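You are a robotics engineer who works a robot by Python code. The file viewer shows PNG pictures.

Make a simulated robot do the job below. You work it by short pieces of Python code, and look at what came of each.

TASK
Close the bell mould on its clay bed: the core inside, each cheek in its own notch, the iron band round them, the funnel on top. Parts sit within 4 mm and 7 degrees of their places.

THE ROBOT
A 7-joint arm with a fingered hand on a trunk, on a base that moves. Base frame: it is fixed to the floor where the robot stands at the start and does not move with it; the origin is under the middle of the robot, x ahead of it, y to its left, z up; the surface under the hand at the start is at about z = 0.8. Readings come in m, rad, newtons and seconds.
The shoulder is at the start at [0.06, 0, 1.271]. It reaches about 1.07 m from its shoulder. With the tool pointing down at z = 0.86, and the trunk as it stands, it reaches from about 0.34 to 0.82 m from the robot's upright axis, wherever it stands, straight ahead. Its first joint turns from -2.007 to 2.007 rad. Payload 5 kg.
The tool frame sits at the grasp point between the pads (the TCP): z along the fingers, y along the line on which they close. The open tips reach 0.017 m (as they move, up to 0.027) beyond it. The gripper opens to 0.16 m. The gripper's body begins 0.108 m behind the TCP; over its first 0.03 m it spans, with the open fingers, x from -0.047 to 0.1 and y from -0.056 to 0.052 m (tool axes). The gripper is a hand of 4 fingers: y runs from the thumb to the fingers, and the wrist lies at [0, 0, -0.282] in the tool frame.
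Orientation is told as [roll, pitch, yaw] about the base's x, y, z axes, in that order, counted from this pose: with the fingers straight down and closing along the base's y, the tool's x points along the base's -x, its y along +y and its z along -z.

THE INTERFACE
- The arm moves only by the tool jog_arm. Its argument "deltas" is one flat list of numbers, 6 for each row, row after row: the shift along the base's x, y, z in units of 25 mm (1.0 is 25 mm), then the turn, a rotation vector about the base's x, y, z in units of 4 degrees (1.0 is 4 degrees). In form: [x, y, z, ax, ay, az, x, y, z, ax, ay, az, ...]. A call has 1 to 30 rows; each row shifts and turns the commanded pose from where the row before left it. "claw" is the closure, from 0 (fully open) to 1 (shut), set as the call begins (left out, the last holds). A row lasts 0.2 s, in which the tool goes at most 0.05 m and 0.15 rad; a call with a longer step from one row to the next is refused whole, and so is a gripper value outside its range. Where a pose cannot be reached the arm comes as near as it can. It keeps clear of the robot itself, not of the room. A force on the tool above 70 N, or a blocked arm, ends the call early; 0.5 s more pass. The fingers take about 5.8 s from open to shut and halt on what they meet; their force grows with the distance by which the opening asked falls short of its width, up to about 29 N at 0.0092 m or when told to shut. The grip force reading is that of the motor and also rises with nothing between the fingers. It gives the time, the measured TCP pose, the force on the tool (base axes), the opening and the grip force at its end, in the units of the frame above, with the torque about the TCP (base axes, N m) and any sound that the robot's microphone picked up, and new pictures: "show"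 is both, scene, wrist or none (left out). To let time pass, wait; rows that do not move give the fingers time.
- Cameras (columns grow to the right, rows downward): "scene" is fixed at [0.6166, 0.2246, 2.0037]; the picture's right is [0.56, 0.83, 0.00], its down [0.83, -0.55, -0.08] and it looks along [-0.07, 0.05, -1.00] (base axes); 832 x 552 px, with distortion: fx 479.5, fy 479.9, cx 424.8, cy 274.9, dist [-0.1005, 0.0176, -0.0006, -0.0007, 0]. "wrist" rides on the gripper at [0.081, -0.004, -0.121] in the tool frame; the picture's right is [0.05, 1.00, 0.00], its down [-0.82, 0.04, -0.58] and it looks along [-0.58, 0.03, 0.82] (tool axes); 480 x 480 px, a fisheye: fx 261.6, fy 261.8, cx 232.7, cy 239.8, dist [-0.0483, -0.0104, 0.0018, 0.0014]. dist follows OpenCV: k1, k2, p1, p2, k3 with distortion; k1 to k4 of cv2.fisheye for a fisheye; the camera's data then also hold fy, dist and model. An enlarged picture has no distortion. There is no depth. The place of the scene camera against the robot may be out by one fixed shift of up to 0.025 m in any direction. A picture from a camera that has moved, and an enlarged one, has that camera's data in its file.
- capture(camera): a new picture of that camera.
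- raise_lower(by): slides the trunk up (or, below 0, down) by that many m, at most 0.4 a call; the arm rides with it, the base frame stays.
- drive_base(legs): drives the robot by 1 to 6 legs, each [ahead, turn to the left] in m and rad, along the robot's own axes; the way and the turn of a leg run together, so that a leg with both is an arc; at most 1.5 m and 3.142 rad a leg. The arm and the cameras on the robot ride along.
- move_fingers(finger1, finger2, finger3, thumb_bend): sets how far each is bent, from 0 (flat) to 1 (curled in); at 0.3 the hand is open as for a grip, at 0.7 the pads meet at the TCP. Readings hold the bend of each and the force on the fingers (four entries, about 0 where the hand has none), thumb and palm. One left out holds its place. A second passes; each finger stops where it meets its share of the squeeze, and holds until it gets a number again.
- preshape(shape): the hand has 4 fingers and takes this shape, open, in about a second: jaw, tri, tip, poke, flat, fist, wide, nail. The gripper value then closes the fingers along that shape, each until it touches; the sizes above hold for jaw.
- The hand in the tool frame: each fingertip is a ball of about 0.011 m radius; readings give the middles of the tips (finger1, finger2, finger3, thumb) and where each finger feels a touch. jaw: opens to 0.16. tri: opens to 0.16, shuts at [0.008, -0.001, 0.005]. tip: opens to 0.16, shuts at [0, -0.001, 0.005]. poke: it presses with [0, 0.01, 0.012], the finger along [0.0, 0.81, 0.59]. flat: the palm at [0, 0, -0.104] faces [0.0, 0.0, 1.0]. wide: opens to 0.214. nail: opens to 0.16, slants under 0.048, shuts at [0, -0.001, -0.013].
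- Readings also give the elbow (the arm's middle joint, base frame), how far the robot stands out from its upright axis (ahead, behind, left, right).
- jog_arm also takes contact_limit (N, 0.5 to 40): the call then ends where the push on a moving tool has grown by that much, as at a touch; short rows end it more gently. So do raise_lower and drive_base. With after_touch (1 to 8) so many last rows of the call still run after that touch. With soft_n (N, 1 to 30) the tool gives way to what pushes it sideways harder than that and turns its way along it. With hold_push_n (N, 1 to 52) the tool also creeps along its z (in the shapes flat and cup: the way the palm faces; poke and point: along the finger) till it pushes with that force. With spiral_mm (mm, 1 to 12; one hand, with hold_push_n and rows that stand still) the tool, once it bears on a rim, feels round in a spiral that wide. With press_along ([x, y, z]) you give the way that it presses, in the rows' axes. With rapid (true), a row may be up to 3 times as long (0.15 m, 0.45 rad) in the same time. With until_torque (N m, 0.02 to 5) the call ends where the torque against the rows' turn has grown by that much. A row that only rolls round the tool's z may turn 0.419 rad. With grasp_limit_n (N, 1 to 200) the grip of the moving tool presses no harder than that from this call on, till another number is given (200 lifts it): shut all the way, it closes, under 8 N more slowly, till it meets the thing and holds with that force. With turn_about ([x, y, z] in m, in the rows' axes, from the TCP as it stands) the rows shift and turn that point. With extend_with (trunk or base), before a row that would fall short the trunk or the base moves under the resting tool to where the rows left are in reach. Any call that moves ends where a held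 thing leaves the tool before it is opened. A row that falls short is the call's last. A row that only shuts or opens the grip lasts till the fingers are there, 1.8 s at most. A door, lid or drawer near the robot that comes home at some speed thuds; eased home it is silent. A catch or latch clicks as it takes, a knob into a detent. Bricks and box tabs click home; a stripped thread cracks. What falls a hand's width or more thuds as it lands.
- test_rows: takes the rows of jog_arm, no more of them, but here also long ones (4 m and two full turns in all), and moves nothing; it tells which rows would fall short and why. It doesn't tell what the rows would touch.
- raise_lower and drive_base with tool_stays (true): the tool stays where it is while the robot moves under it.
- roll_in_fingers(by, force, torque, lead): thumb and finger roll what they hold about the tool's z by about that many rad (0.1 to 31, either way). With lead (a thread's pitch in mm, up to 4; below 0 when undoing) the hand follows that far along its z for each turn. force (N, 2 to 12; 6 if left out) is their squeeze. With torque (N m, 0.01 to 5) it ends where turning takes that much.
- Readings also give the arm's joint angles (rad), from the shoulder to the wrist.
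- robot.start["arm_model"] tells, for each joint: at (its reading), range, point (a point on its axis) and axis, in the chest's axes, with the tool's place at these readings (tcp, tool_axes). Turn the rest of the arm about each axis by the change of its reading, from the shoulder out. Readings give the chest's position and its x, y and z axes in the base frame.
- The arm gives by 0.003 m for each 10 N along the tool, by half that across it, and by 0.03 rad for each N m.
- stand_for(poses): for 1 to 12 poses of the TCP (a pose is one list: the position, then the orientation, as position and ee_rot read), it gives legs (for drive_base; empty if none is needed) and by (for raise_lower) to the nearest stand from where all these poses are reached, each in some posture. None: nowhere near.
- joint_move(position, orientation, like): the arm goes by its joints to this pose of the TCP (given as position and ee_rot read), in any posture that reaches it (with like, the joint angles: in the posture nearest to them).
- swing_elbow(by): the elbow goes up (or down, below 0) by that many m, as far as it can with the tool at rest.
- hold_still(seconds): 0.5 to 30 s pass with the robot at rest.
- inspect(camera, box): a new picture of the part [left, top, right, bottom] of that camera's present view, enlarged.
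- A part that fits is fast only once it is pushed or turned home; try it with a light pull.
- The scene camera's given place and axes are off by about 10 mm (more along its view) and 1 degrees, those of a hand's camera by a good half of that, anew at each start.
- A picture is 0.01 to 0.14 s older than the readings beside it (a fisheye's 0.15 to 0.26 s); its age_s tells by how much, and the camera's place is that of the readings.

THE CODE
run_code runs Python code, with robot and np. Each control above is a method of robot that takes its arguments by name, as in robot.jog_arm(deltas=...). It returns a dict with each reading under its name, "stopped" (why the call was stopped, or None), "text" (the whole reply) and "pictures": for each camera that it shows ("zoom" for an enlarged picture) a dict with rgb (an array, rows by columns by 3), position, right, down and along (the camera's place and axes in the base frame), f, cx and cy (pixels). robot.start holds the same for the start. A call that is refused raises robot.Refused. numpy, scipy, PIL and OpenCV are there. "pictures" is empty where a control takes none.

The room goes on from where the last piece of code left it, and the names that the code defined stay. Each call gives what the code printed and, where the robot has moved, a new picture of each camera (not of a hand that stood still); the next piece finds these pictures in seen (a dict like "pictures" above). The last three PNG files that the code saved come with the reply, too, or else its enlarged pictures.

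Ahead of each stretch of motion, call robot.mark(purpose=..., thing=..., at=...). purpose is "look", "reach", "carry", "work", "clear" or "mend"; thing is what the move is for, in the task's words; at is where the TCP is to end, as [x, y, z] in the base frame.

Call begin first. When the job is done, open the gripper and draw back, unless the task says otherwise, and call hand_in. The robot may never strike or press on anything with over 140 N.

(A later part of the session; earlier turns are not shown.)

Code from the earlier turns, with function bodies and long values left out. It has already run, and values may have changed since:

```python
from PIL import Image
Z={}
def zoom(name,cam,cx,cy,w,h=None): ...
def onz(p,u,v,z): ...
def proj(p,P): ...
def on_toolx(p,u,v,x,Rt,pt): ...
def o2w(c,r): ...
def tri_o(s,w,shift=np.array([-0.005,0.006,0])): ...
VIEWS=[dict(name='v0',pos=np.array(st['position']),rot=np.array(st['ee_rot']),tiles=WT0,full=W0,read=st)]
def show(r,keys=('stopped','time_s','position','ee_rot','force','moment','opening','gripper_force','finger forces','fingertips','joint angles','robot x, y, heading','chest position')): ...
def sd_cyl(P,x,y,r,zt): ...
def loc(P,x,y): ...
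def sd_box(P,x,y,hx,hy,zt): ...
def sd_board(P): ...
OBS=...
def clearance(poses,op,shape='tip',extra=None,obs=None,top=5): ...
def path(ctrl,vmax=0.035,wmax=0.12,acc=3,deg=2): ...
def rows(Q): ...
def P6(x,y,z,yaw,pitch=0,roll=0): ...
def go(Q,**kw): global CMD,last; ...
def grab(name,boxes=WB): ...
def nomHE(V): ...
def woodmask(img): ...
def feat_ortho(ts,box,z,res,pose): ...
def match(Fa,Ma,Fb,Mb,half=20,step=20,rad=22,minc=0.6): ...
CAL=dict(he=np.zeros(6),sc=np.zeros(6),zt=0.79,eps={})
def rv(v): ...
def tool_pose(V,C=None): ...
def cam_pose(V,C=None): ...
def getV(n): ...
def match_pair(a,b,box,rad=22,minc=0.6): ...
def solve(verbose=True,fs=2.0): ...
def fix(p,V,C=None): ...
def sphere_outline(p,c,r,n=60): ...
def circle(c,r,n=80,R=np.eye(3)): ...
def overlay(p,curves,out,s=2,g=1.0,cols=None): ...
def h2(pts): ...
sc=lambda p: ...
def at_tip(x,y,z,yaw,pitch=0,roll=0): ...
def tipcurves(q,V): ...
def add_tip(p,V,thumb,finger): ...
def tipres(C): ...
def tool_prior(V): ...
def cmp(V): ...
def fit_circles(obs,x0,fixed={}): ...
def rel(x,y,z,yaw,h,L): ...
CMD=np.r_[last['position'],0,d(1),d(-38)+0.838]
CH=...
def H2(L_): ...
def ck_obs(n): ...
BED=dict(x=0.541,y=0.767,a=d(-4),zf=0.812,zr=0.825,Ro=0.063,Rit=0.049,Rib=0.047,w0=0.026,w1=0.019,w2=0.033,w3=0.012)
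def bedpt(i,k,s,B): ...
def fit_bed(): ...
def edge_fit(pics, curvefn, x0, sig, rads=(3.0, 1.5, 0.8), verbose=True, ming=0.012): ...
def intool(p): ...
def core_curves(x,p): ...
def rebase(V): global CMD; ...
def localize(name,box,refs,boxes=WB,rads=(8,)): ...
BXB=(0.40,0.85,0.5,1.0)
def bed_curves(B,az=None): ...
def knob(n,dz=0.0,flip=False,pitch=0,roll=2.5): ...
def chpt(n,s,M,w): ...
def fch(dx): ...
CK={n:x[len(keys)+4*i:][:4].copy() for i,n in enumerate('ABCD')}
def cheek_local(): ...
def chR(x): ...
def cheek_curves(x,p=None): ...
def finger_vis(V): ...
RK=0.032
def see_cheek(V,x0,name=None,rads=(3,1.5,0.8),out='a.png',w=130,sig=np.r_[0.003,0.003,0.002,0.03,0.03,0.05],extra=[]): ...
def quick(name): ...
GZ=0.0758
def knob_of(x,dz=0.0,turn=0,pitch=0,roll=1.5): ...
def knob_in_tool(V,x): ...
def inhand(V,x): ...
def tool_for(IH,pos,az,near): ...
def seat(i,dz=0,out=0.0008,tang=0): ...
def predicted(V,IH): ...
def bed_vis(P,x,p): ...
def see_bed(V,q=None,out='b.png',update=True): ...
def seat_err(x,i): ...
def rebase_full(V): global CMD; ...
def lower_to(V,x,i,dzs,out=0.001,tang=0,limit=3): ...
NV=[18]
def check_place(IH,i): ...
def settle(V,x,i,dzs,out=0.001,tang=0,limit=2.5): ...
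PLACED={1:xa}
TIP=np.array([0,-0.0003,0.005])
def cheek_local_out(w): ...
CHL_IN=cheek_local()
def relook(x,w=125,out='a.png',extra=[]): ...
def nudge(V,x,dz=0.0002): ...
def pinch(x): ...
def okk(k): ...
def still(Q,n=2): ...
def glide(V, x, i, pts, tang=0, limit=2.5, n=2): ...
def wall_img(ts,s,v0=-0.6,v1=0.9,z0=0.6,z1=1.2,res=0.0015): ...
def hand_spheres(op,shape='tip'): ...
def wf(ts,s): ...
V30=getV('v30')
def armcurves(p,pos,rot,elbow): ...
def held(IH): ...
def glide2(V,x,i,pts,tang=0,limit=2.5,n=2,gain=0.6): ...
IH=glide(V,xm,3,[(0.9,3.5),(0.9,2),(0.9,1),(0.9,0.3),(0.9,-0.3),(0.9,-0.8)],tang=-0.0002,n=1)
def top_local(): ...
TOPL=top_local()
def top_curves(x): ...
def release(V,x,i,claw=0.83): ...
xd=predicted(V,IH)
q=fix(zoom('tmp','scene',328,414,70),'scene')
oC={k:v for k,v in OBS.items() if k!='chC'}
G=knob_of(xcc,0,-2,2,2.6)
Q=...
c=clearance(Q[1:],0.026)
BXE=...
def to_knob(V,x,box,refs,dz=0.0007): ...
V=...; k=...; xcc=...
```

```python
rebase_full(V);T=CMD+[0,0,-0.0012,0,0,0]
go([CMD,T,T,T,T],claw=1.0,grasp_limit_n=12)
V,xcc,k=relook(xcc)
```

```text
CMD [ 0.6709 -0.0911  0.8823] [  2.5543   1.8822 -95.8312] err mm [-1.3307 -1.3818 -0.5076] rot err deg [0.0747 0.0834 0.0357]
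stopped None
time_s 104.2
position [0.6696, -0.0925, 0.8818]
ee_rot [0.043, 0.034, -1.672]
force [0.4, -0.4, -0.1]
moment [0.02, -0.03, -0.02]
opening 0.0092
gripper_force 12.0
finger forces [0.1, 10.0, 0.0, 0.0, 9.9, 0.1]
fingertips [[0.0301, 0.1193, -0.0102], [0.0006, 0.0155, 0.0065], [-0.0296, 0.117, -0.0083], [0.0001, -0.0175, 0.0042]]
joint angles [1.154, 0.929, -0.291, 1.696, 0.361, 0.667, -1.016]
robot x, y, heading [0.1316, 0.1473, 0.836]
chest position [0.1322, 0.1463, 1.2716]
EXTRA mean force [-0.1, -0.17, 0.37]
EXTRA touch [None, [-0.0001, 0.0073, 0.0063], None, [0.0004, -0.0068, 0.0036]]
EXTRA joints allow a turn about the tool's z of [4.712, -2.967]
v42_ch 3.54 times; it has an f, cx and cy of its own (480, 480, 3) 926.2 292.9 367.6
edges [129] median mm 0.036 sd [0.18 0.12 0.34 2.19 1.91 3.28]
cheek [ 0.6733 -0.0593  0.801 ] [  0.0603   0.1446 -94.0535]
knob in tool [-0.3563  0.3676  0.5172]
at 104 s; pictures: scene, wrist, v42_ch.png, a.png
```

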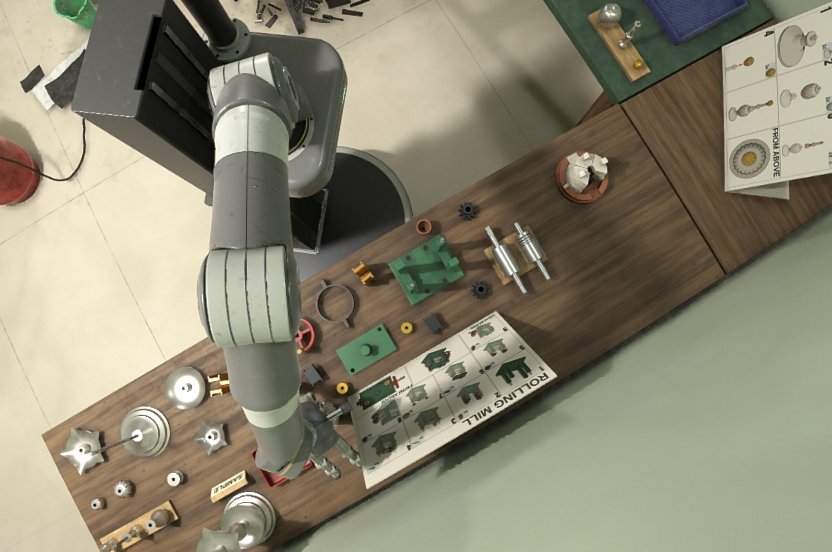

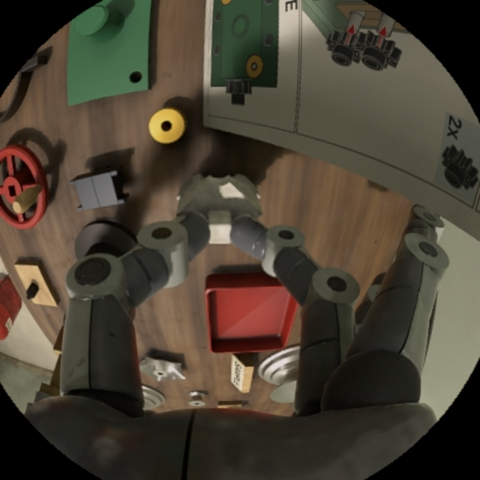

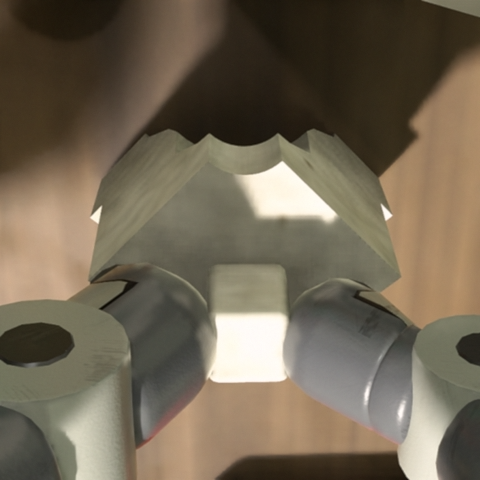

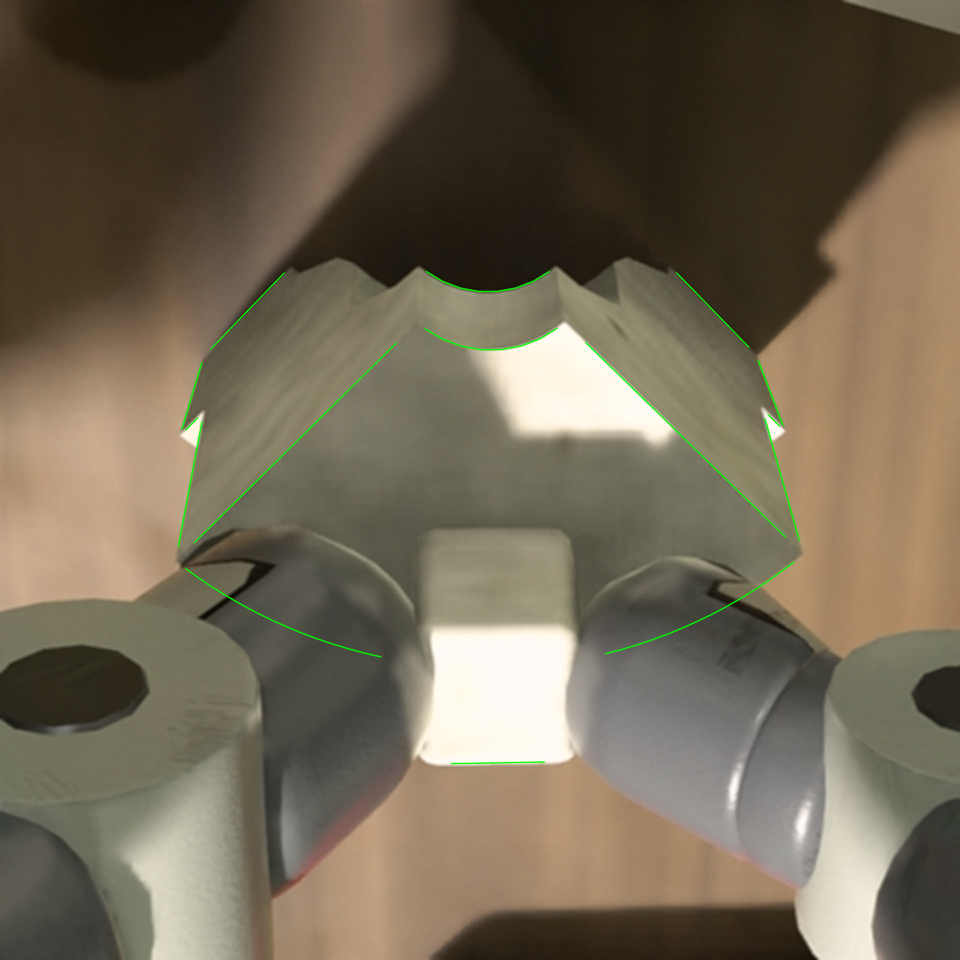

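```python
OBS.pop('chC');IH=inhand(V,xcc);rebase_full(V)
M1=np.r_[0.66,-0.095,1.03,CMD[3],CMD[4],CMD[5]]
Qa=path([CMD,CMD+[-0.002,-0.008,0.08,0,0,0],M1],vmax=0.035,acc=4)
ob={k:v for k,v in OBS.items() if k!='core'}
ca=clearance(Qa,0.012,extra=held(IH),obs=ob);print(len(Qa),ca)
robot.mark(purpose='carry',thing='cheek',at=[0.574,0.758,0.898])
go(Qa);NV[0]+=1;V=quick('v%d'%NV[0])
xcc=see_cheek(V,predicted(V,IH),out='b.png');k=knob_in_tool(V,xcc);print(k);IH=inhand(V,xcc)
T=tool_for(IH,*seat(0,0.021,0.010),-4);T2=tool_for(IH,*seat(0,0.07,0.035),-4);print(T[:3],np.degrees(T[3:]))
Qb=path([M1,P6(0.64,-0.03,1.125,-85,2,2.6),P6(0.63,0.66,1.10,-8,2,2.6),T2,T],vmax=0.046,wmax=0.14,acc=3)
cD=PLACED[3][:3]+chR(PLACED[3])@[0.02,0.02,0];ob['D']=lambda P:sd_cyl(P,cD[0],cD[1],0.012,0.878)
cb=clearance(Qb[:-2],0.012,extra=held(IH),obs=ob);print(len(Qb),cb);print(Qb[-7:])
def check2(IH,i):
    NV[0]+=1;V=localize('v%d'%NV[0],BXB,['scene','v8'],rads=(8,));see_bed(V,out=None)
    x=predicted(V,IH);seat_err(x,i)
    uv=proj(fix(V['full'],V),[x[:3]+chR(x)@[0.018,0,0.055]])[0];q=fix(zoom('top','wrist',uv[0],uv[1],125),V)
    cs=top_curves(x)+cheek_curves(x);c2=sum([top_curves(y) for y in PLACED.values()],[])
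    overlay(q,cs+c2,'a.png',cols=[(0,255,0)]*len(cs)+[(255,0,255)]*len(c2));return V,x
if np.abs(k).max()<2 and cb[0][1][0]>0.004:
    go(still(Qb));V,xcc=check2(IH,0)
```

```text
9 [('board', (0.0155, 0, [0.03, 0.078, -0.051])), ('torch', (0.0408, 1, [-0.03, -0.036, -0.147])), ('tray', (0.0502, 2, [-0.026, -0.002, 0.074])), ('cup', (0.0768, 3, [0.002, -0.025, 0.07])), ('wheel', (0.1012, 0, [0.0, -0.068, -0.06]))]
CMD [ 0.66  -0.095  1.03 ] [  2.4637   1.9481 -95.7985] err mm [-0.8 -1.5 -0.2] rot err deg [-0.1824 -0.0969  0.1682]
stopped None
time_s 106.2
position [0.6592, -0.0965, 1.0298]
ee_rot [0.045, 0.031, -1.669]
force [0.4, 0.1, -1.5]
moment [0.02, -0.01, 0.01]
opening 0.0095
gripper_force 12.2
finger forces [0.0, 10.8, 0.0, 0.0, 10.8, 0.0]
fingertips [[0.0293, 0.1006, 0.0031], [0.0006, 0.0155, 0.0065], [-0.0296, 0.1033, 0.0018], [0.0001, -0.0175, 0.0042]]
joint angles [1.072, 0.653, -0.421, 1.756, 0.182, 0.93, -1.019]
robot x, y, heading [0.1316, 0.1473, 0.836]
chest position [0.1321, 0.1464, 1.2713]
EXTRA touch [None, [-0.0001, 0.0075, 0.0057], None, [0.0001, -0.0072, 0.0047]]
EXTRA joints allow a turn about the tool's z of [5.411, -2.618]
v43_ch 3.38 times; it has an f, cx and cy of its own (480, 480, 3) 884.9 292.8 368.9
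edges [128] median mm 0.041 sd [0.19 0.12 0.33 2.04 1.92 3.32]
cheek [ 0.6612 -0.0633  0.9498] [ -0.1394   1.0523 -94.2154]
[-0.0979  0.3635 -0.6719]
[0.5831 0.7572 0.9185] [ 3.6125  2.0178 -5.4039]
25 [('D', (0.0104, 22, [0.002, -0.026, 0.069])), ('board', (0.0249, 1, [0.03, 0.124, -0.014])), ('torch', (0.0621, 0, [0.0, -0.055, -0.046])), ('mill', (0.0643, 12, [0.002, -0.026, 0.069])), ('wall', (0.1149, 0, [0.03, 0.124, -0.014]))]
[[ 0.6263  0.6318  1.0754  0.0489  0.035  -0.2225]
 [ 0.6235  0.6731  1.0599  0.0508  0.035  -0.1573]
 [ 0.619   0.7078  1.0337  0.0542  0.0351 -0.1169]
 [ 0.6116  0.7314  0.9971  0.0586  0.0351 -0.1058]
 [ 0.6001  0.7492  0.9583  0.0618  0.0352 -0.0976]
 [ 0.5895  0.7559  0.9317  0.0629  0.0352 -0.0947]
 [ 0.5831  0.7572  0.9185  0.0631  0.0352 -0.0943]]
CMD [0.5831 0.7572 0.9185] [ 3.6125  2.0178 -5.4039] err mm [-2.1432 -0.5823 -1.1066] rot err deg [0.0066 0.102  0.1901]
stopped None
time_s 111.7
position [0.581, 0.7566, 0.9174]
ee_rot [0.063, 0.037, -0.091]
force [-0.1, -0.1, 0.0]
moment [0.0, -0.01, 0.01]
opening 0.0095
gripper_force 12.4
finger forces [0.1, 10.9, 0.0, 0.1, 10.9, 0.0]
fingertips [[0.0293, 0.1006, 0.0031], [0.0006, 0.0155, 0.0065], [-0.0296, 0.1033, 0.0018], [0.0001, -0.0175, 0.0042]]
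joint angles [-0.033, 1.084, 0.086, 1.175, -0.281, 0.997, -0.826]
robot x, y, heading [0.1316, 0.1473, 0.836]
chest position [0.132, 0.1469, 1.2713]
EXTRA mean force [-0.08, -0.11, -0.96]
EXTRA touch [None, [0.0007, 0.007, 0.0057], None, [0.0003, -0.0065, 0.0035]]
EXTRA joints allow a turn about the tool's z of [4.538, -2.443]
v44 scene 161 median shift [0.224  0.3417]
v44 v8 135 median shift [0.1379 0.4162]
v44 read [-0.95  0.25 -1.59] [ 1.7  0.4 -0.4]
v44 camd [-0.02 -1.98 -0.83] [-1.1 -2.1 -1.5]
v44 cmd [ 1.19  0.83 -0.48] [ 1.6 -1.4 -3.7]
v44_bed 2.41 times; it has an f, cx and cy of its own (480, 480, 3) 629.4 288.7 530.1
edges [113] median mm 0.05 sd [0.04 0.04 1.04 0.15]
bed shift [-0.01  0.07 -0.59  0.05]
apex out,tang,up mm [ 8.79 -1.24 21.48] foot [ 8.79 -1.07 21.43] tilt(rad,tang axis) deg [-0.1   0.07] yaw deg 0.24
top 3.49 times; it has an f, cx and cy of its own (480, 480, 3) 913.2 296.9 409.7
at 112 s; pictures: scene, wrist, v44_bed.png, top.png, a.png
```

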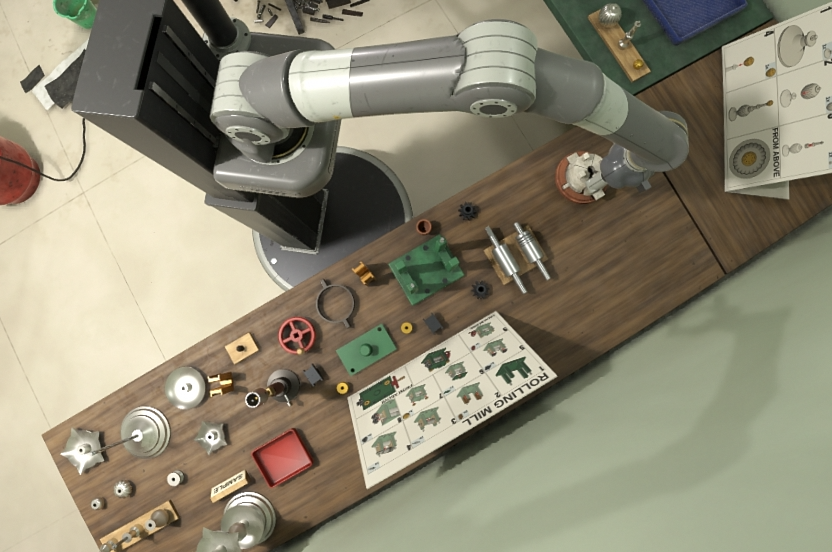

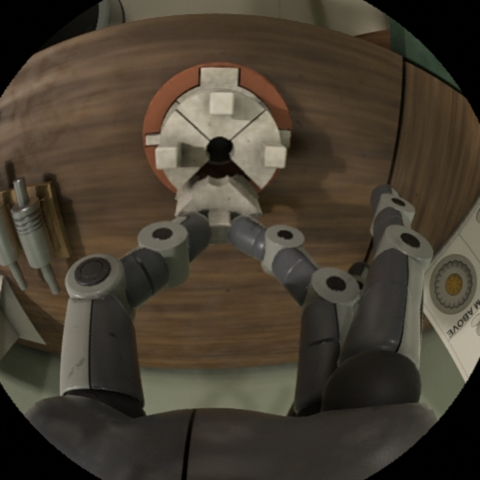

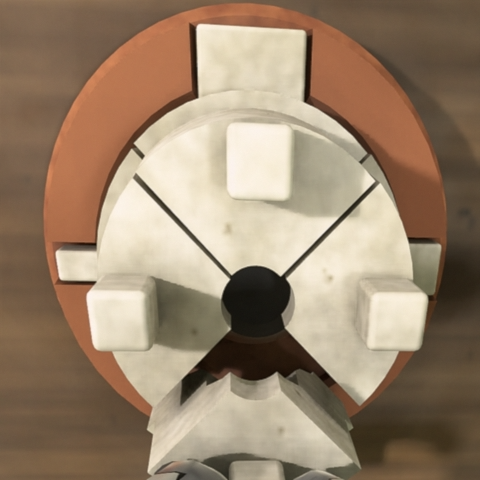

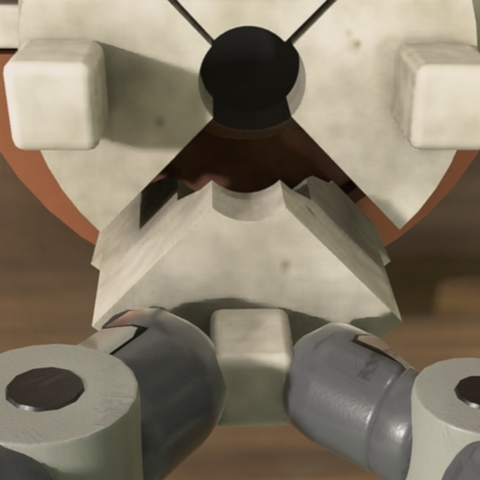

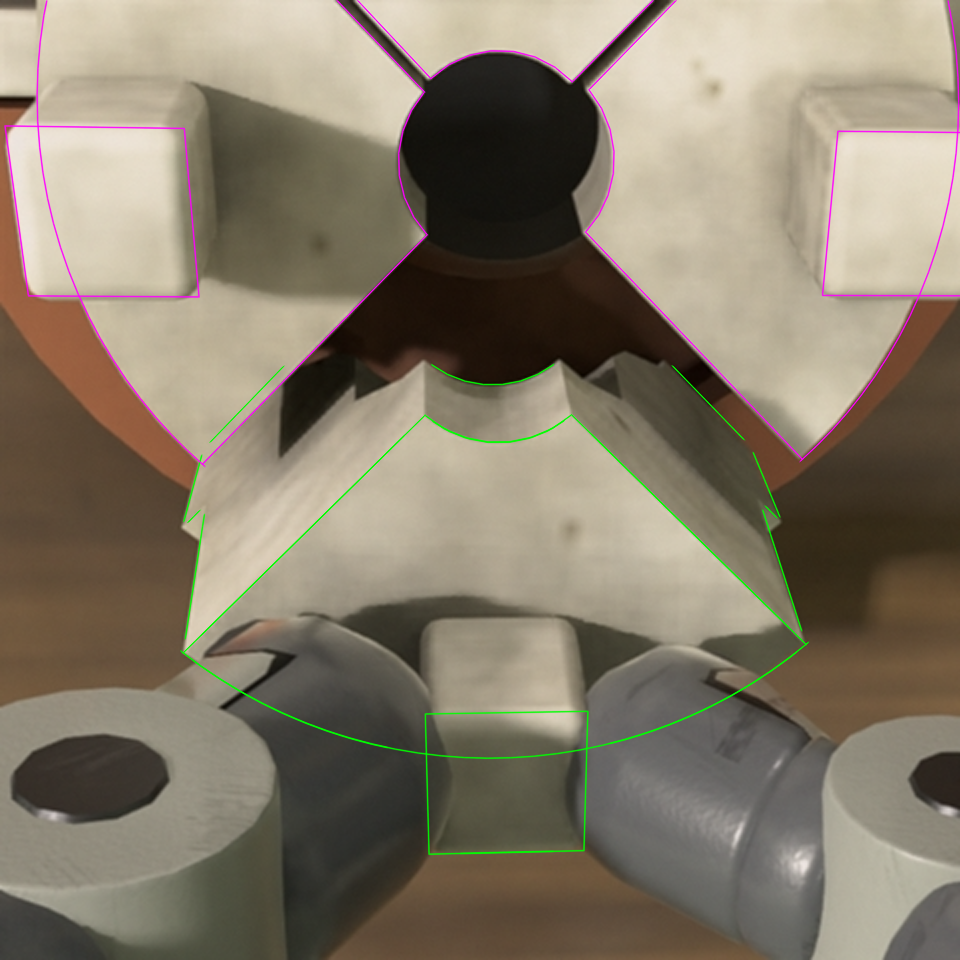

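```python
IH=glide(V,xcc,0,[(7,19.5),(4.8,17),(3,14.5),(2.0,12.5)],tang=-0.0002)
V,xcc=check2(IH,0)
```

```text
CMD [0.5752 0.7577 0.9101] [ 3.513   2.0875 -5.1964] err mm [ 0.3576  1.3989 -1.2632] rot err deg [-0.0669  0.0961  0.0999]
stopped None
time_s 113.1
position [0.5756, 0.7591, 0.9088]
ee_rot [0.06, 0.038, -0.089]
force [0.1, 0.6, -0.1]
moment [-0.01, 0.01, 0.03]
opening 0.0095
gripper_force 11.5
finger forces [0.1, 10.8, 0.0, 0.1, 10.8, 0.0]
fingertips [[0.0293, 0.1006, 0.0031], [0.0006, 0.0155, 0.0065], [-0.0296, 0.1033, 0.0018], [0.0001, -0.0175, 0.0042]]
joint angles [-0.04, 1.093, 0.086, 1.18, -0.276, 0.979, -0.812]
robot x, y, heading [0.1316, 0.1473, 0.836]
chest position [0.1319, 0.1467, 1.2713]
EXTRA mean force [0.16, -0.03, -1.21]
EXTRA touch [None, [0.0002, 0.0073, 0.0062], None, [0.0005, -0.007, 0.0047]]
EXTRA joints allow a turn about the tool's z of [4.538, -2.443]
v45 scene 168 median shift [-0.1413 -0.1446]
v45 v8 139 median shift [-0.0225 -0.1519]
v45 read [-0.17  1.17 -0.85] [-0.5  0.4  2.3]
v45 camd [ 0.27 -0.76  0.99] [ 0.9 -1.7  0.6]
v45 cmd [-0.52 -0.23  0.41] [ 0.6 -1.2  0.6]
v45_bed 2.51 times; it has an f, cx and cy of its own (480, 480, 3) 655.6 296.1 507.0
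edges [108] median mm 0.07 sd [0.04 0.05 1.02 0.17]
bed shift [ 0.01 -0.05  0.06  0.02]
apex out,tang,up mm [ 2.4  -0.09 12.15] foot [ 2.4   0.05 12.06] tilt(rad,tang axis) deg [-0.14  0.14] yaw deg 0.21
top 3.49 times; it has an f, cx and cy of its own (480, 480, 3) 913.2 296.9 409.7
at 113 s; pictures: scene, wrist, v45_bed.png, top.png, a.png
```

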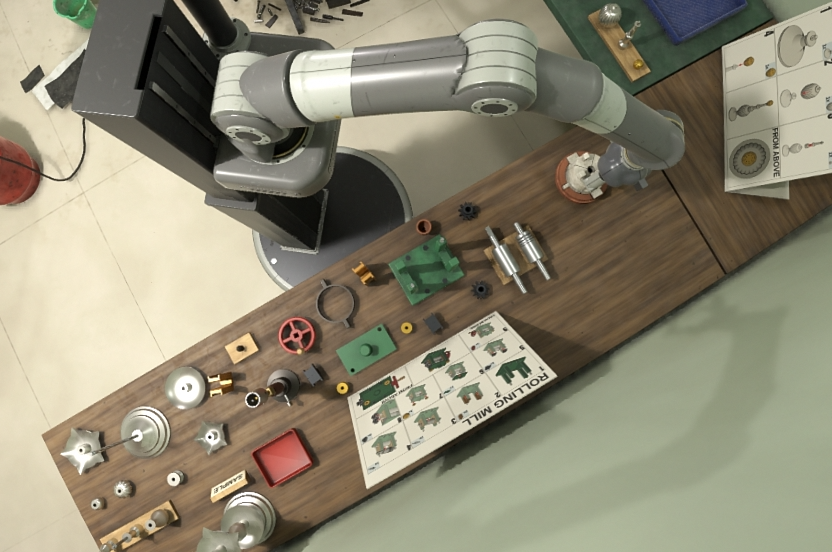

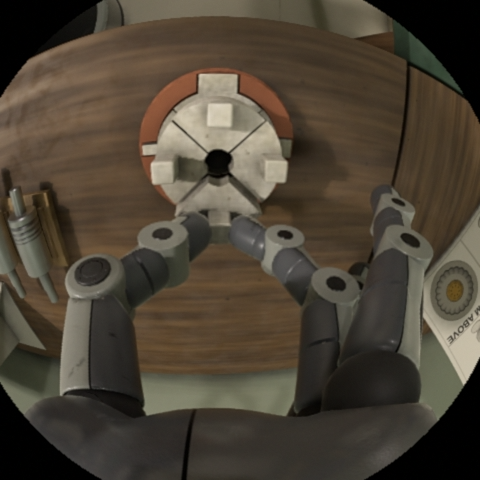

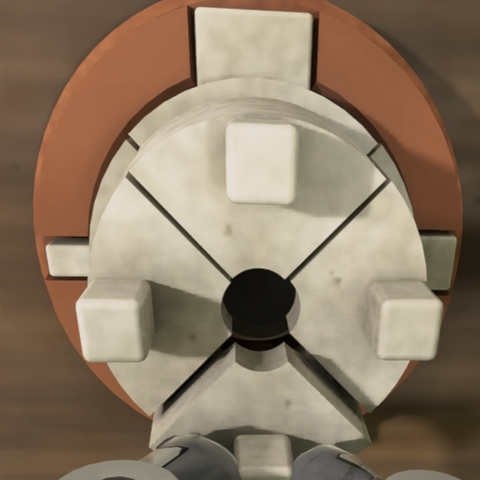

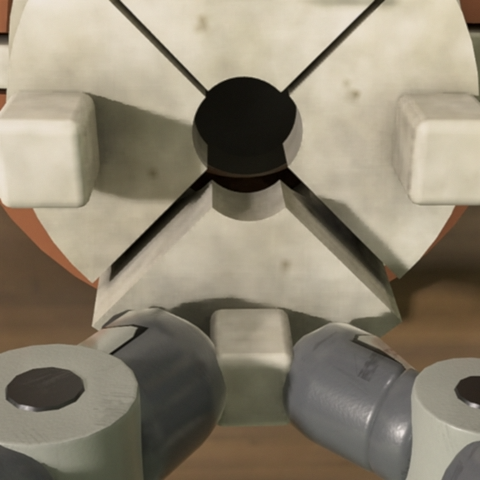

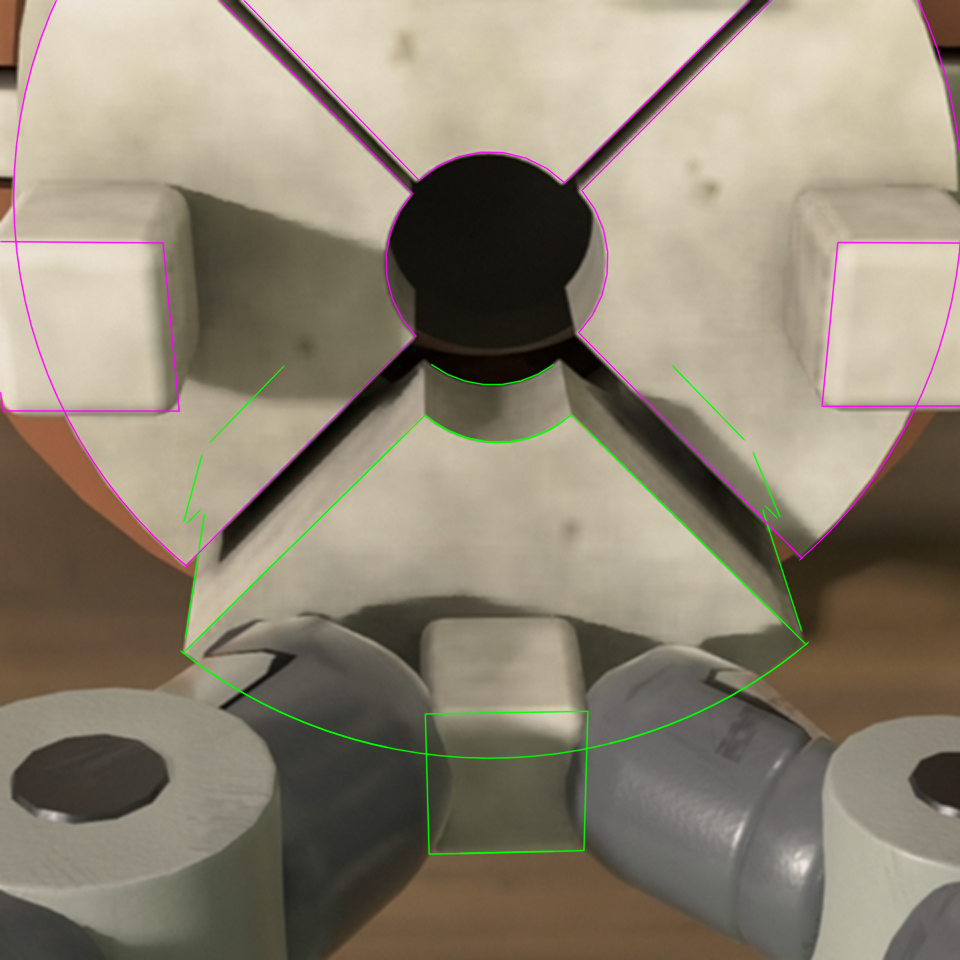

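```python
IH=glide(V,xcc,0,[(1.4,11),(1.1,9),(1.0,6.5),(0.9,4),(0.8,2.2),(0.8,1),(0.8,0.3),(0.8,-0.3),(0.8,-0.8)],tang=0,n=1)
V,xcc=check2(IH,0)
```

```text
CMD [0.5742 0.7575 0.8965] [ 3.4377  2.1199 -5.1566] err mm [0. 0. 0.] rot err deg [0. 0. 0.]
stopped stopped in row 10: the force on the tool changed by as much as was asked; the commanded pose now lies on the row's line, as far along as the tool got
time_s 115.7
position [0.5742, 0.7575, 0.8965]
ee_rot [0.06, 0.037, -0.09]
force [-1.0, -0.4, 0.3]
moment [0.0, -0.02, -0.03]
opening 0.0096
gripper_force 11.8
finger forces [0.1, 11.3, 0.0, 0.0, 11.5, 0.0]
fingertips [[0.0293, 0.1006, 0.0031], [-0.0005, 0.0144, 0.006], [-0.0296, 0.1033, 0.0018], [0.0001, -0.0175, 0.0042]]
joint angles [-0.042, 1.114, 0.086, 1.176, -0.272, 0.96, -0.805]
robot x, y, heading [0.1316, 0.1473, 0.836]
chest position [0.1319, 0.1466, 1.2713]
EXTRA touch [None, [-0.0004, 0.0069, 0.006], None, [-0.0003, -0.0068, 0.0038]]
EXTRA joints allow a turn about the tool's z of [4.538, -2.443]
EXTRA stopped in row 10 the force on the tool changed by as much as was asked; the commanded pose now lies on the row's line, as far along as the tool got
v46 scene 151 median shift [-0.0771  0.5783]
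v46 v8 134 median shift [-0.2005  0.5699]
v46 read [-0.03 -0.54 -1.3 ] [-0.8 -0.2  1.5]
v46 camd [ 1.11 -0.69 -0.43] [-0.8 -0.6  1.6]
v46 cmd [-0.03 -0.54 -1.3 ] [-0.8 -0.2  1.5]
v46_bed 2.56 times; it has an f, cx and cy of its own (480, 480, 3) 669.5 293.1 494.6
edges [94] median mm 0.049 sd [0.04 0.05 1.09 0.18]
bed shift [ 0.01  0.04 -0.23 -0.03]
apex out,tang,up mm [ 0.88 -0.1   0.32] foot [0.88 0.04 0.24] tilt(rad,tang axis) deg [-0.13  0.12] yaw deg 0.21
top 3.49 times; it has an f, cx and cy of its own (480, 480, 3) 913.2 296.9 409.7
at 116 s; pictures: scene, wrist, v46_bed.png, top.png, a.png
```

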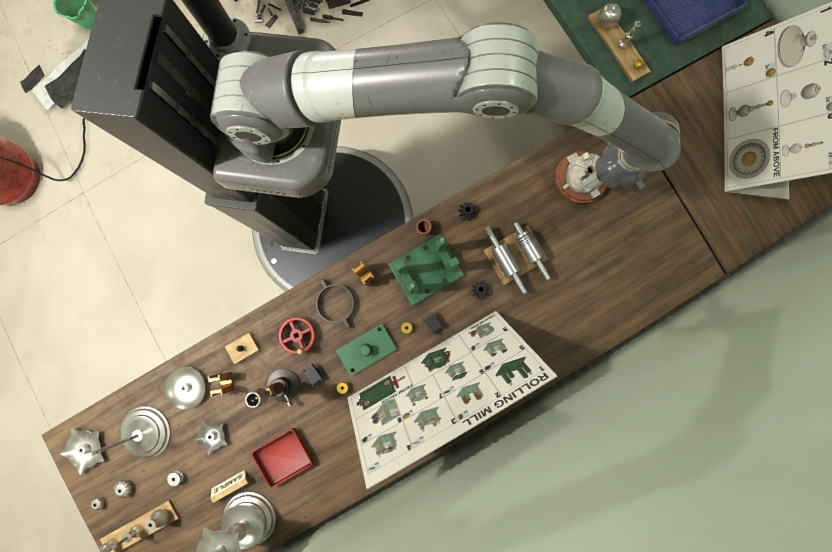

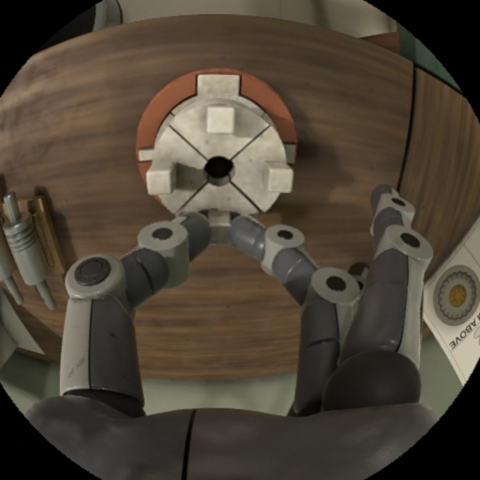

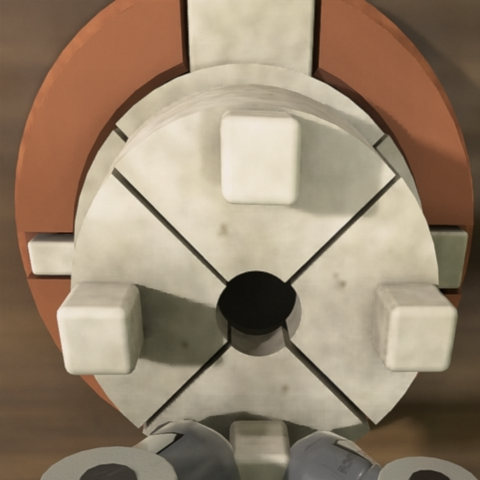

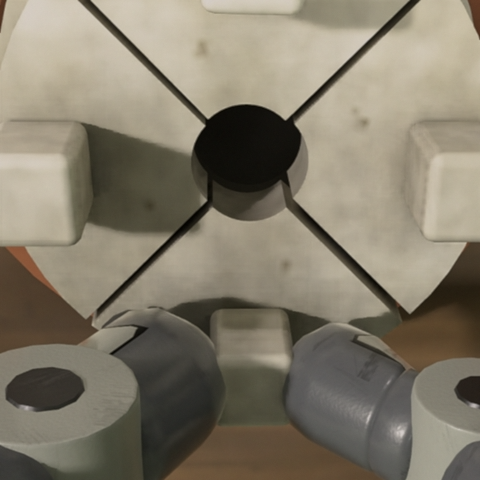

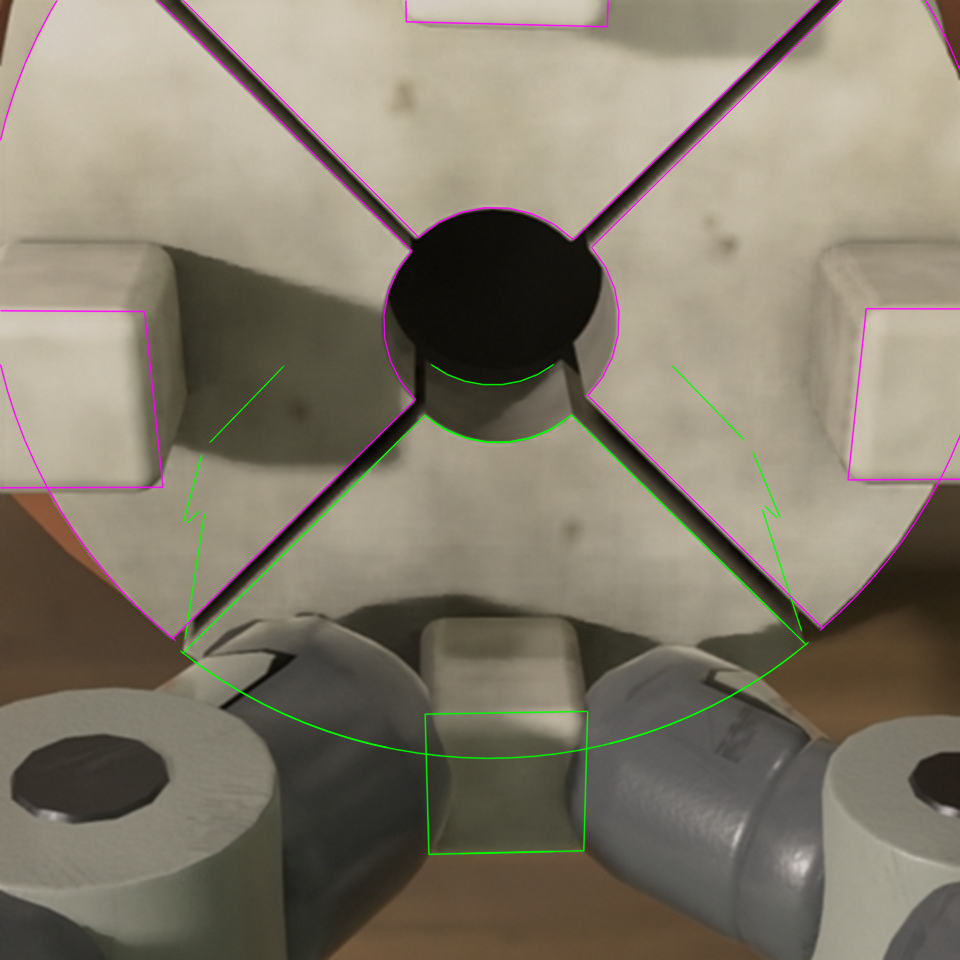

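```python
V=release(V,xcc,0)
pb=sc(zoom('band2','scene',336,303,100));pf=sc(zoom('funnel2','scene',424,227,70))
p30=fix(Z['v30_band'],V30);p0=fix(Z['w1'],VIEWS[0])
x=fit_circles([(p30,0,h2([(485,331),(172,570),(800,565),(480,795)])),(p30,1,h2([(485,349),(196,570),(778,565),(482,779)])),(p30,2,h2([(480,254),(680,300),(250,340)])),(p30,3,h2([(480,700),(300,655),(680,645)])),
 (pb,0,[(409,125),(252,282),(567,282),(409,439)]),(pb,1,[(409,137),(264,282),(555,282),(409,427)])],[0.457,0.066,0.817,0.048,0.817,0.044,0.801,0.048,0.801,0.044],fixed={6:CAL['zt'],8:CAL['zt']});print(x,CAL['zt'])
BAND=dict(x=x[0],y=x[1],h=x[2]-CAL['zt'],Ro=x[3],Ri=x[5])
for uv in [(288,93),(315,79),(508,487),(534,472)]: print('lug',onz(pb,*uv,x[2])-np.r_[x[:2],0])
l1=onz(pb,301,86,x[2]);l2=onz(pb,521,479.5,x[2]);BAND['a']=np.arctan2(*(l2-l1)[1::-1]);print('lug azimuth',np.degrees(BAND['a']))
overlay(p30,[circle([x[0],x[1],x[2+2*k]],x[3+2*k]) for k in range(4)],'b.png',g=0.7)
ims=[]
for n in ('v0','v39','v11','v22'):
    Vn=getV(n);best=None
    for t_ in Vn['tiles']:
        q=fix(t_,Vn);P=np.array([0.424,0.351,0.815]);uv=proj(q,[P])[0]
        if (P-q['position'])@q['along']>0 and 10<uv[0]<470 and 10<uv[1]<470: best=(q,uv)
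    if best:
        q,uv=best;r_=int(0.045*q['f']/((P-q['position'])@q['along']))+8
        ims.append(np.array(Image.fromarray(((q['rgb']/255.)**0.7*255).astype(np.uint8)).crop((int(uv[0])-r_,int(uv[1])-r_,int(uv[0])+r_,int(uv[1])+r_)).resize((400,400),Image.BICUBIC)))
Image.fromarray(np.hstack(ims)).save('c.png')
Image.open('a.png').save('d.png')
```

```text
CMD [0.5742 0.758  0.9228] [ 3.4848  2.1352 -5.2405] err mm [1.071  0.2583 0.7952] rot err deg [-0.0482 -0.0109  0.0856]
stopped None
time_s 118.5
position [0.5753, 0.7583, 0.9236]
ee_rot [0.06, 0.037, -0.09]
force [0.3, -0.2, -0.2]
moment [-0.01, -0.01, 0.02]
opening 0.0255
gripper_force 0.1
finger forces [0.0, 0.0, 0.0, 0.0, 0.0, 0.1]
fingertips [[0.0295, 0.123, -0.0134], [0.0004, 0.0241, 0.007], [-0.0301, 0.1251, -0.0145], [0.0002, -0.0254, 0.0041]]
joint angles [-0.042, 1.068, 0.086, 1.192, -0.281, 0.993, -0.815]
robot x, y, heading [0.1316, 0.1473, 0.836]
chest position [0.1319, 0.1465, 1.2713]
EXTRA joints allow a turn about the tool's z of [4.538, -2.443]
v47 scene 185 median shift [-2.0638  0.5433]
v47 v8 138 median shift [-1.1118  0.4758]
v47 read [ 0.8  -0.19  4.15] [-1.5  0.6  1.4]
v47 camd [ 0.09 -0.02  3.52] [-0.  -1.   0.8]
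v47 cmd [-0.27 -0.45  3.35] [-0.6  0.8 -0.1]
v47_bed 2.49 times; it has an f, cx and cy of its own (480, 480, 3) 651.8 299.4 509.3
edges [116] median mm 0.053 sd [0.04 0.04 1.01 0.16]
bed shift [ 0.03 -0.05 -0.27  0.04]
top 2.91 times; it has an f, cx and cy of its own (480, 480, 3) 761.6 299.4 514.2
band2 8.14 times; it has an f, cx and cy of its own (550, 832, 3) 3904.1 1144.4 47.9
funnel2 11.67 times; it has an f, cx and cy of its own (550, 832, 3) 5596.9 425.6 840.5
rms mm 0.26095006833901274
[0.4576 0.0645 0.8194 0.0467 0.8193 0.0432 0.8014 0.0467 0.8014 0.0439] 0.8013795806645877
lug [-0.0675  0.001   0.8194]
lug [-0.0665  0.01    0.8194]
lug [ 0.0675 -0.0091  0.8194]
lug [ 0.0681 -0.0003  0.8194]
lug azimuth -4.272931006046233
at 118 s; pictures: scene, wrist, b.png, c.png, d.png
```

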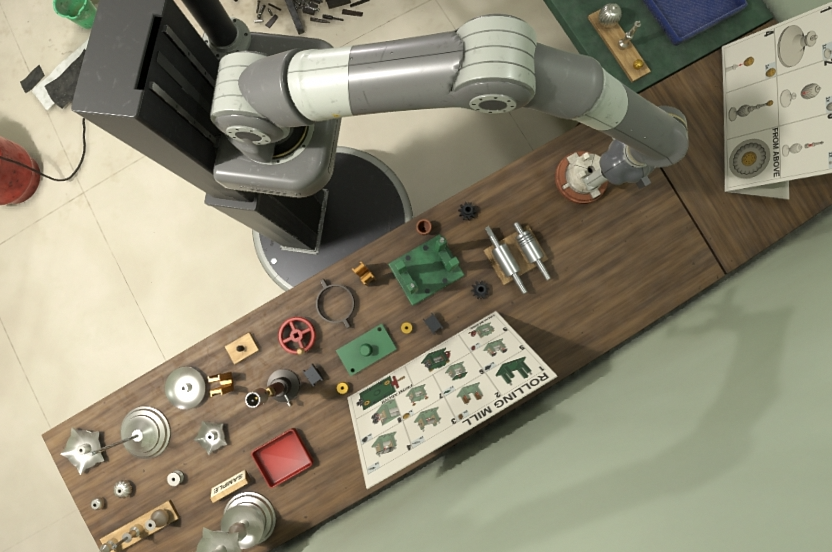

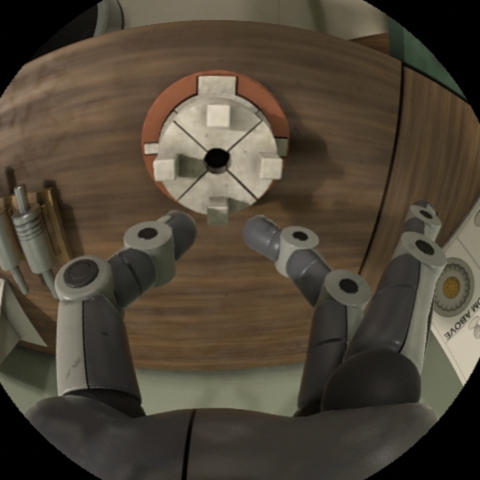

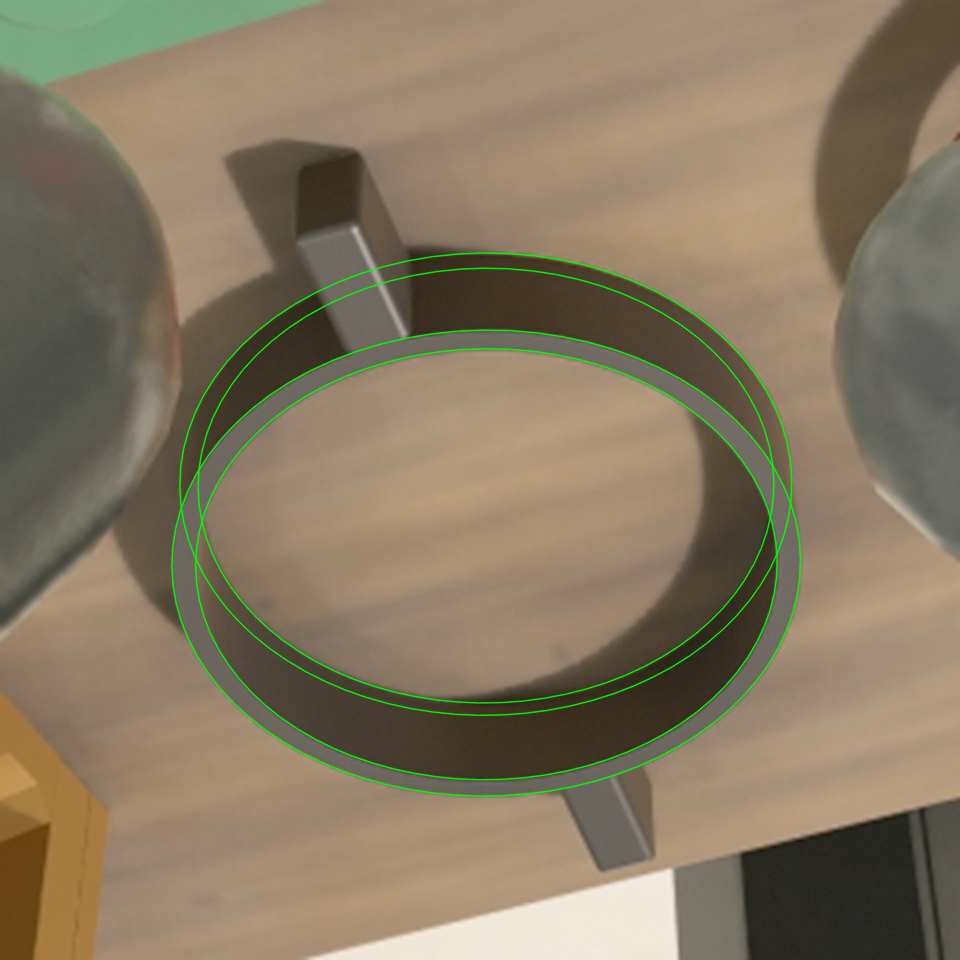

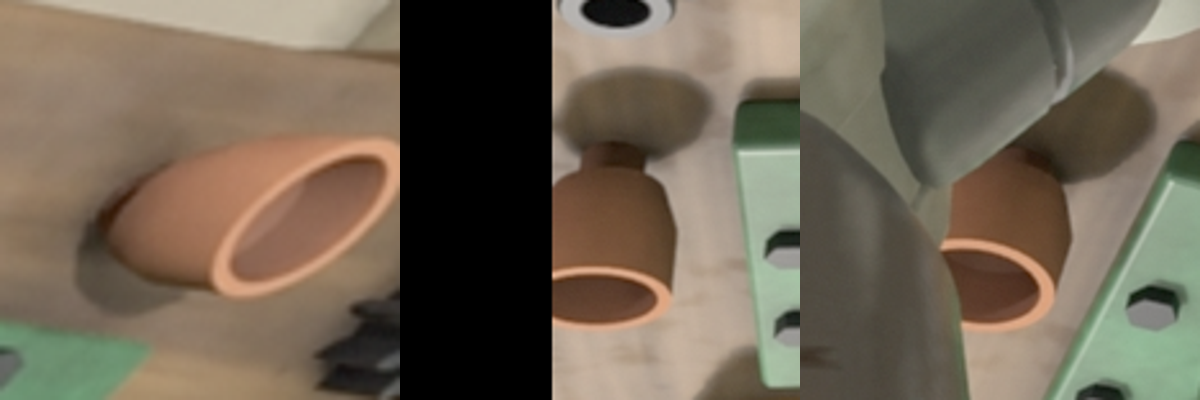

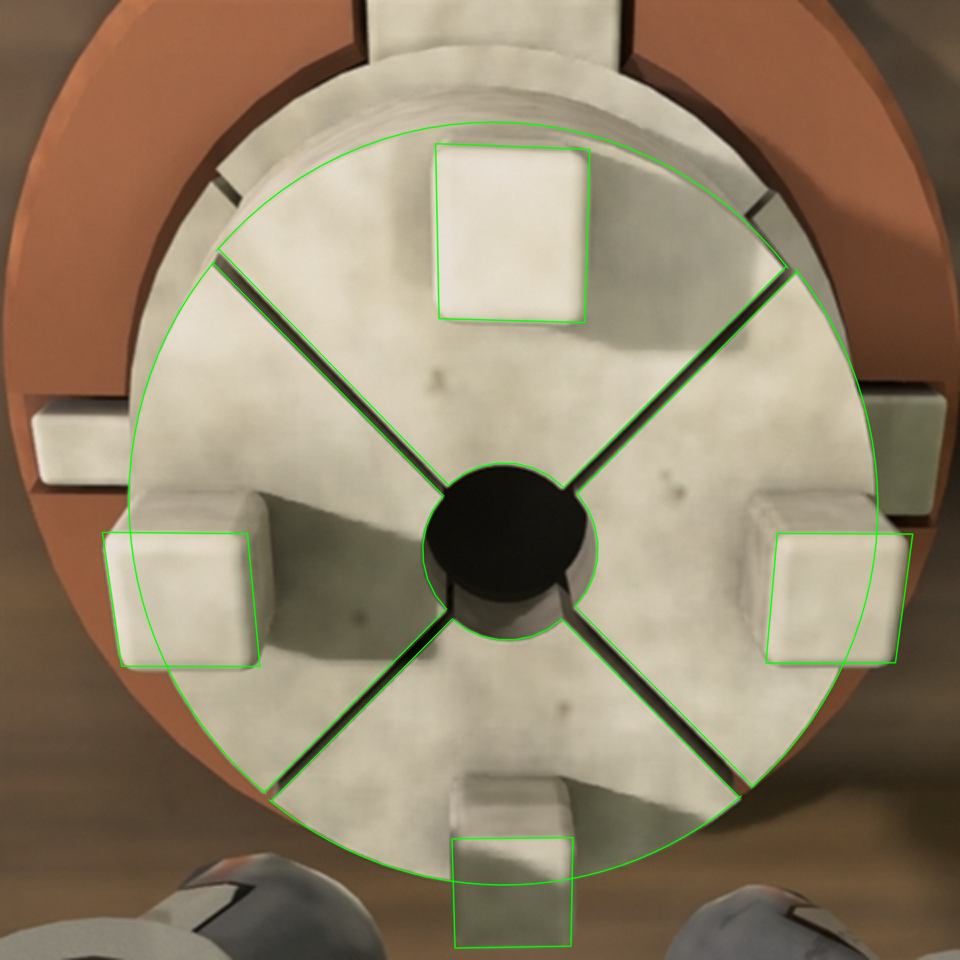

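```python
getV('v47')['sig']=np.r_[0.002,0.002,0.02,0.003,0.003,0.003]
OBS['plate']=lambda P:np.minimum(sd_box(P,0.598,0.068,0.038,0.068,0.815),sd_cyl(P,0.598,0.068,0.016,0.85))
OBS['orange1']=lambda P:sd_box(P,0.445,0.169,0.029,0.017,0.878)
OBS['wheel']=lambda P:np.minimum(sd_cyl(P,0.472,-0.057,0.047,0.825),sd_cyl(P,0.512,-0.064,0.009,0.86))
print('orange corners',[onz(pb,*uv,0.875).round(3) for uv in ((668,138),(745,88))],'wheel',onz(pb,245,540,0.815))
OBS['core']=lambda P:sd_cyl(P,BED['x'],BED['y'],0.042,0.896)
for yaw in (-45,-50,-55,-60): print(yaw,clearance([at_tip(BAND['x'],BAND['y'],0.8155,yaw,0,0.7)],0.108,top=3))
G=at_tip(BAND['x'],BAND['y'],0.8155,-57,0,0.7)
Q=path([CMD,P6(0.565,0.72,1.06,-12,1.5,3),P6(0.47,0.075,1.08,-57,0,0.7),G+[0,0,0.13,0,0,0],G+[0,0,0.05,0,0,0]],vmax=0.046,acc=3)
c=clearance(Q[1:],0.108);print(len(Q),c);tt=robot.test_rows(deltas=rows(np.vstack([Q,G])))['text'];print(tt)
robot.mark(purpose='reach',thing='iron band',at=G[:3].tolist())
if c[0][1][0]>0.012 and tt.startswith('every row'):
    go(still(Q),claw=0.325)
    BXF=(0.33,0.75,-0.2,0.35)
    NV[0]+=1;V=localize('v%d'%NV[0],BXF,['scene','v0'],rads=(10,))
    q=fix(zoom('bandv','wrist',222,190,190),V)
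    overlay(q,[circle([BAND['x'],BAND['y'],0.8194],r) for r in (0.0467,0.0432)],'a.png',g=0.7)
```

```text
orange corners [array([0.472, 0.155, 0.875]), array([0.473, 0.181, 0.875])] wheel [ 0.494  -0.0183  0.815 ]
-45 [('orange1', (0.0066, 0, [0.03, 0.071, -0.06])), ('plate', (0.0097, 0, [-0.03, 0.124, -0.014])), ('mill', (0.0364, 0, [0.03, 0.124, -0.014]))]
-50 [('plate', (0.0097, 0, [-0.03, 0.124, -0.014])), ('orange1', (0.0128, 0, [0.03, 0.071, -0.06])), ('mill', (0.0419, 0, [0.03, 0.124, -0.014]))]
-55 [('plate', (0.0097, 0, [-0.03, 0.124, -0.014])), ('orange1', (0.0193, 0, [0.03, 0.071, -0.06])), ('wheel', (0.0483, 0, [0.0, -0.067, -0.008]))]
-60 [('plate', (0.0097, 0, [-0.03, 0.124, -0.014])), ('orange1', (0.0255, 0, [0.03, 0.064, -0.069])), ('wheel', (0.0541, 0, [0.0, -0.067, -0.008]))]
23 [('plate', (0.0342, 21, [-0.03, 0.124, -0.014])), ('core', (0.035, 0, [0.0, -0.065, 0.004])), ('orange1', (0.0424, 21, [0.03, 0.085, -0.042])), ('mill', (0.0494, 18, [0.03, 0.124, -0.014])), ('wheel', (0.0629, 21, [0.0, -0.065, 0.004]))]
every row is in reach
fingertips at the last pose, as now bent (base frame): [[0.544, 0.157, 0.835], [0.478, 0.078, 0.814], [0.579, 0.108, 0.837], [0.436, 0.051, 0.816]]
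CMD [0.4578 0.0646 0.8705] [  0.7   0.  -57. ] err mm [ 0.5553 -1.9029 -0.7033] rot err deg [-0.0092 -0.1961  0.0482]
stopped None
time_s 123.3
position [0.4584, 0.0627, 0.8698]
ee_rot [0.015, -0.002, -0.994]
force [0.3, -0.4, -0.2]
moment [-0.05, 0.0, -0.03]
opening 0.1041
gripper_force 0.0
finger forces [0.0, 0.0, 0.0, 0.1, 0.0, 0.0]
fingertips [[0.0295, 0.123, -0.0134], [0.0003, 0.0639, 0.0059], [-0.0301, 0.1251, -0.0145], [0.0002, -0.0677, 0.0043]]
joint angles [1.302, 0.688, 0.035, 2.466, 0.546, -0.023, -1.552]
robot x, y, heading [0.1316, 0.1473, 0.836]
chest position [0.1319, 0.1466, 1.2713]
EXTRA mean force [0.35, 0.05, -0.61]
EXTRA joints allow a turn about the tool's z of [6.283, -4.712]
v48 scene 52 median shift [-0.4301 -0.2826]
v48 v0 44 median shift [-0.2542 -0.3591]
v48 read [0.22 0.17 0.52] [-1.  -4.4 -0.9]
v48 camd [-0.25 -0.64 -0.18] [-0.1 -2.7  1.6]
v48 cmd [-0.33  2.07  1.23] [-0.8 -1.  -1.7]
bandv 2.07 times; it has an f, cx and cy of its own (480, 480, 3) 541.0 270.5 374.6
at 123 s; pictures: scene, wrist, bandv.png, a.png
```

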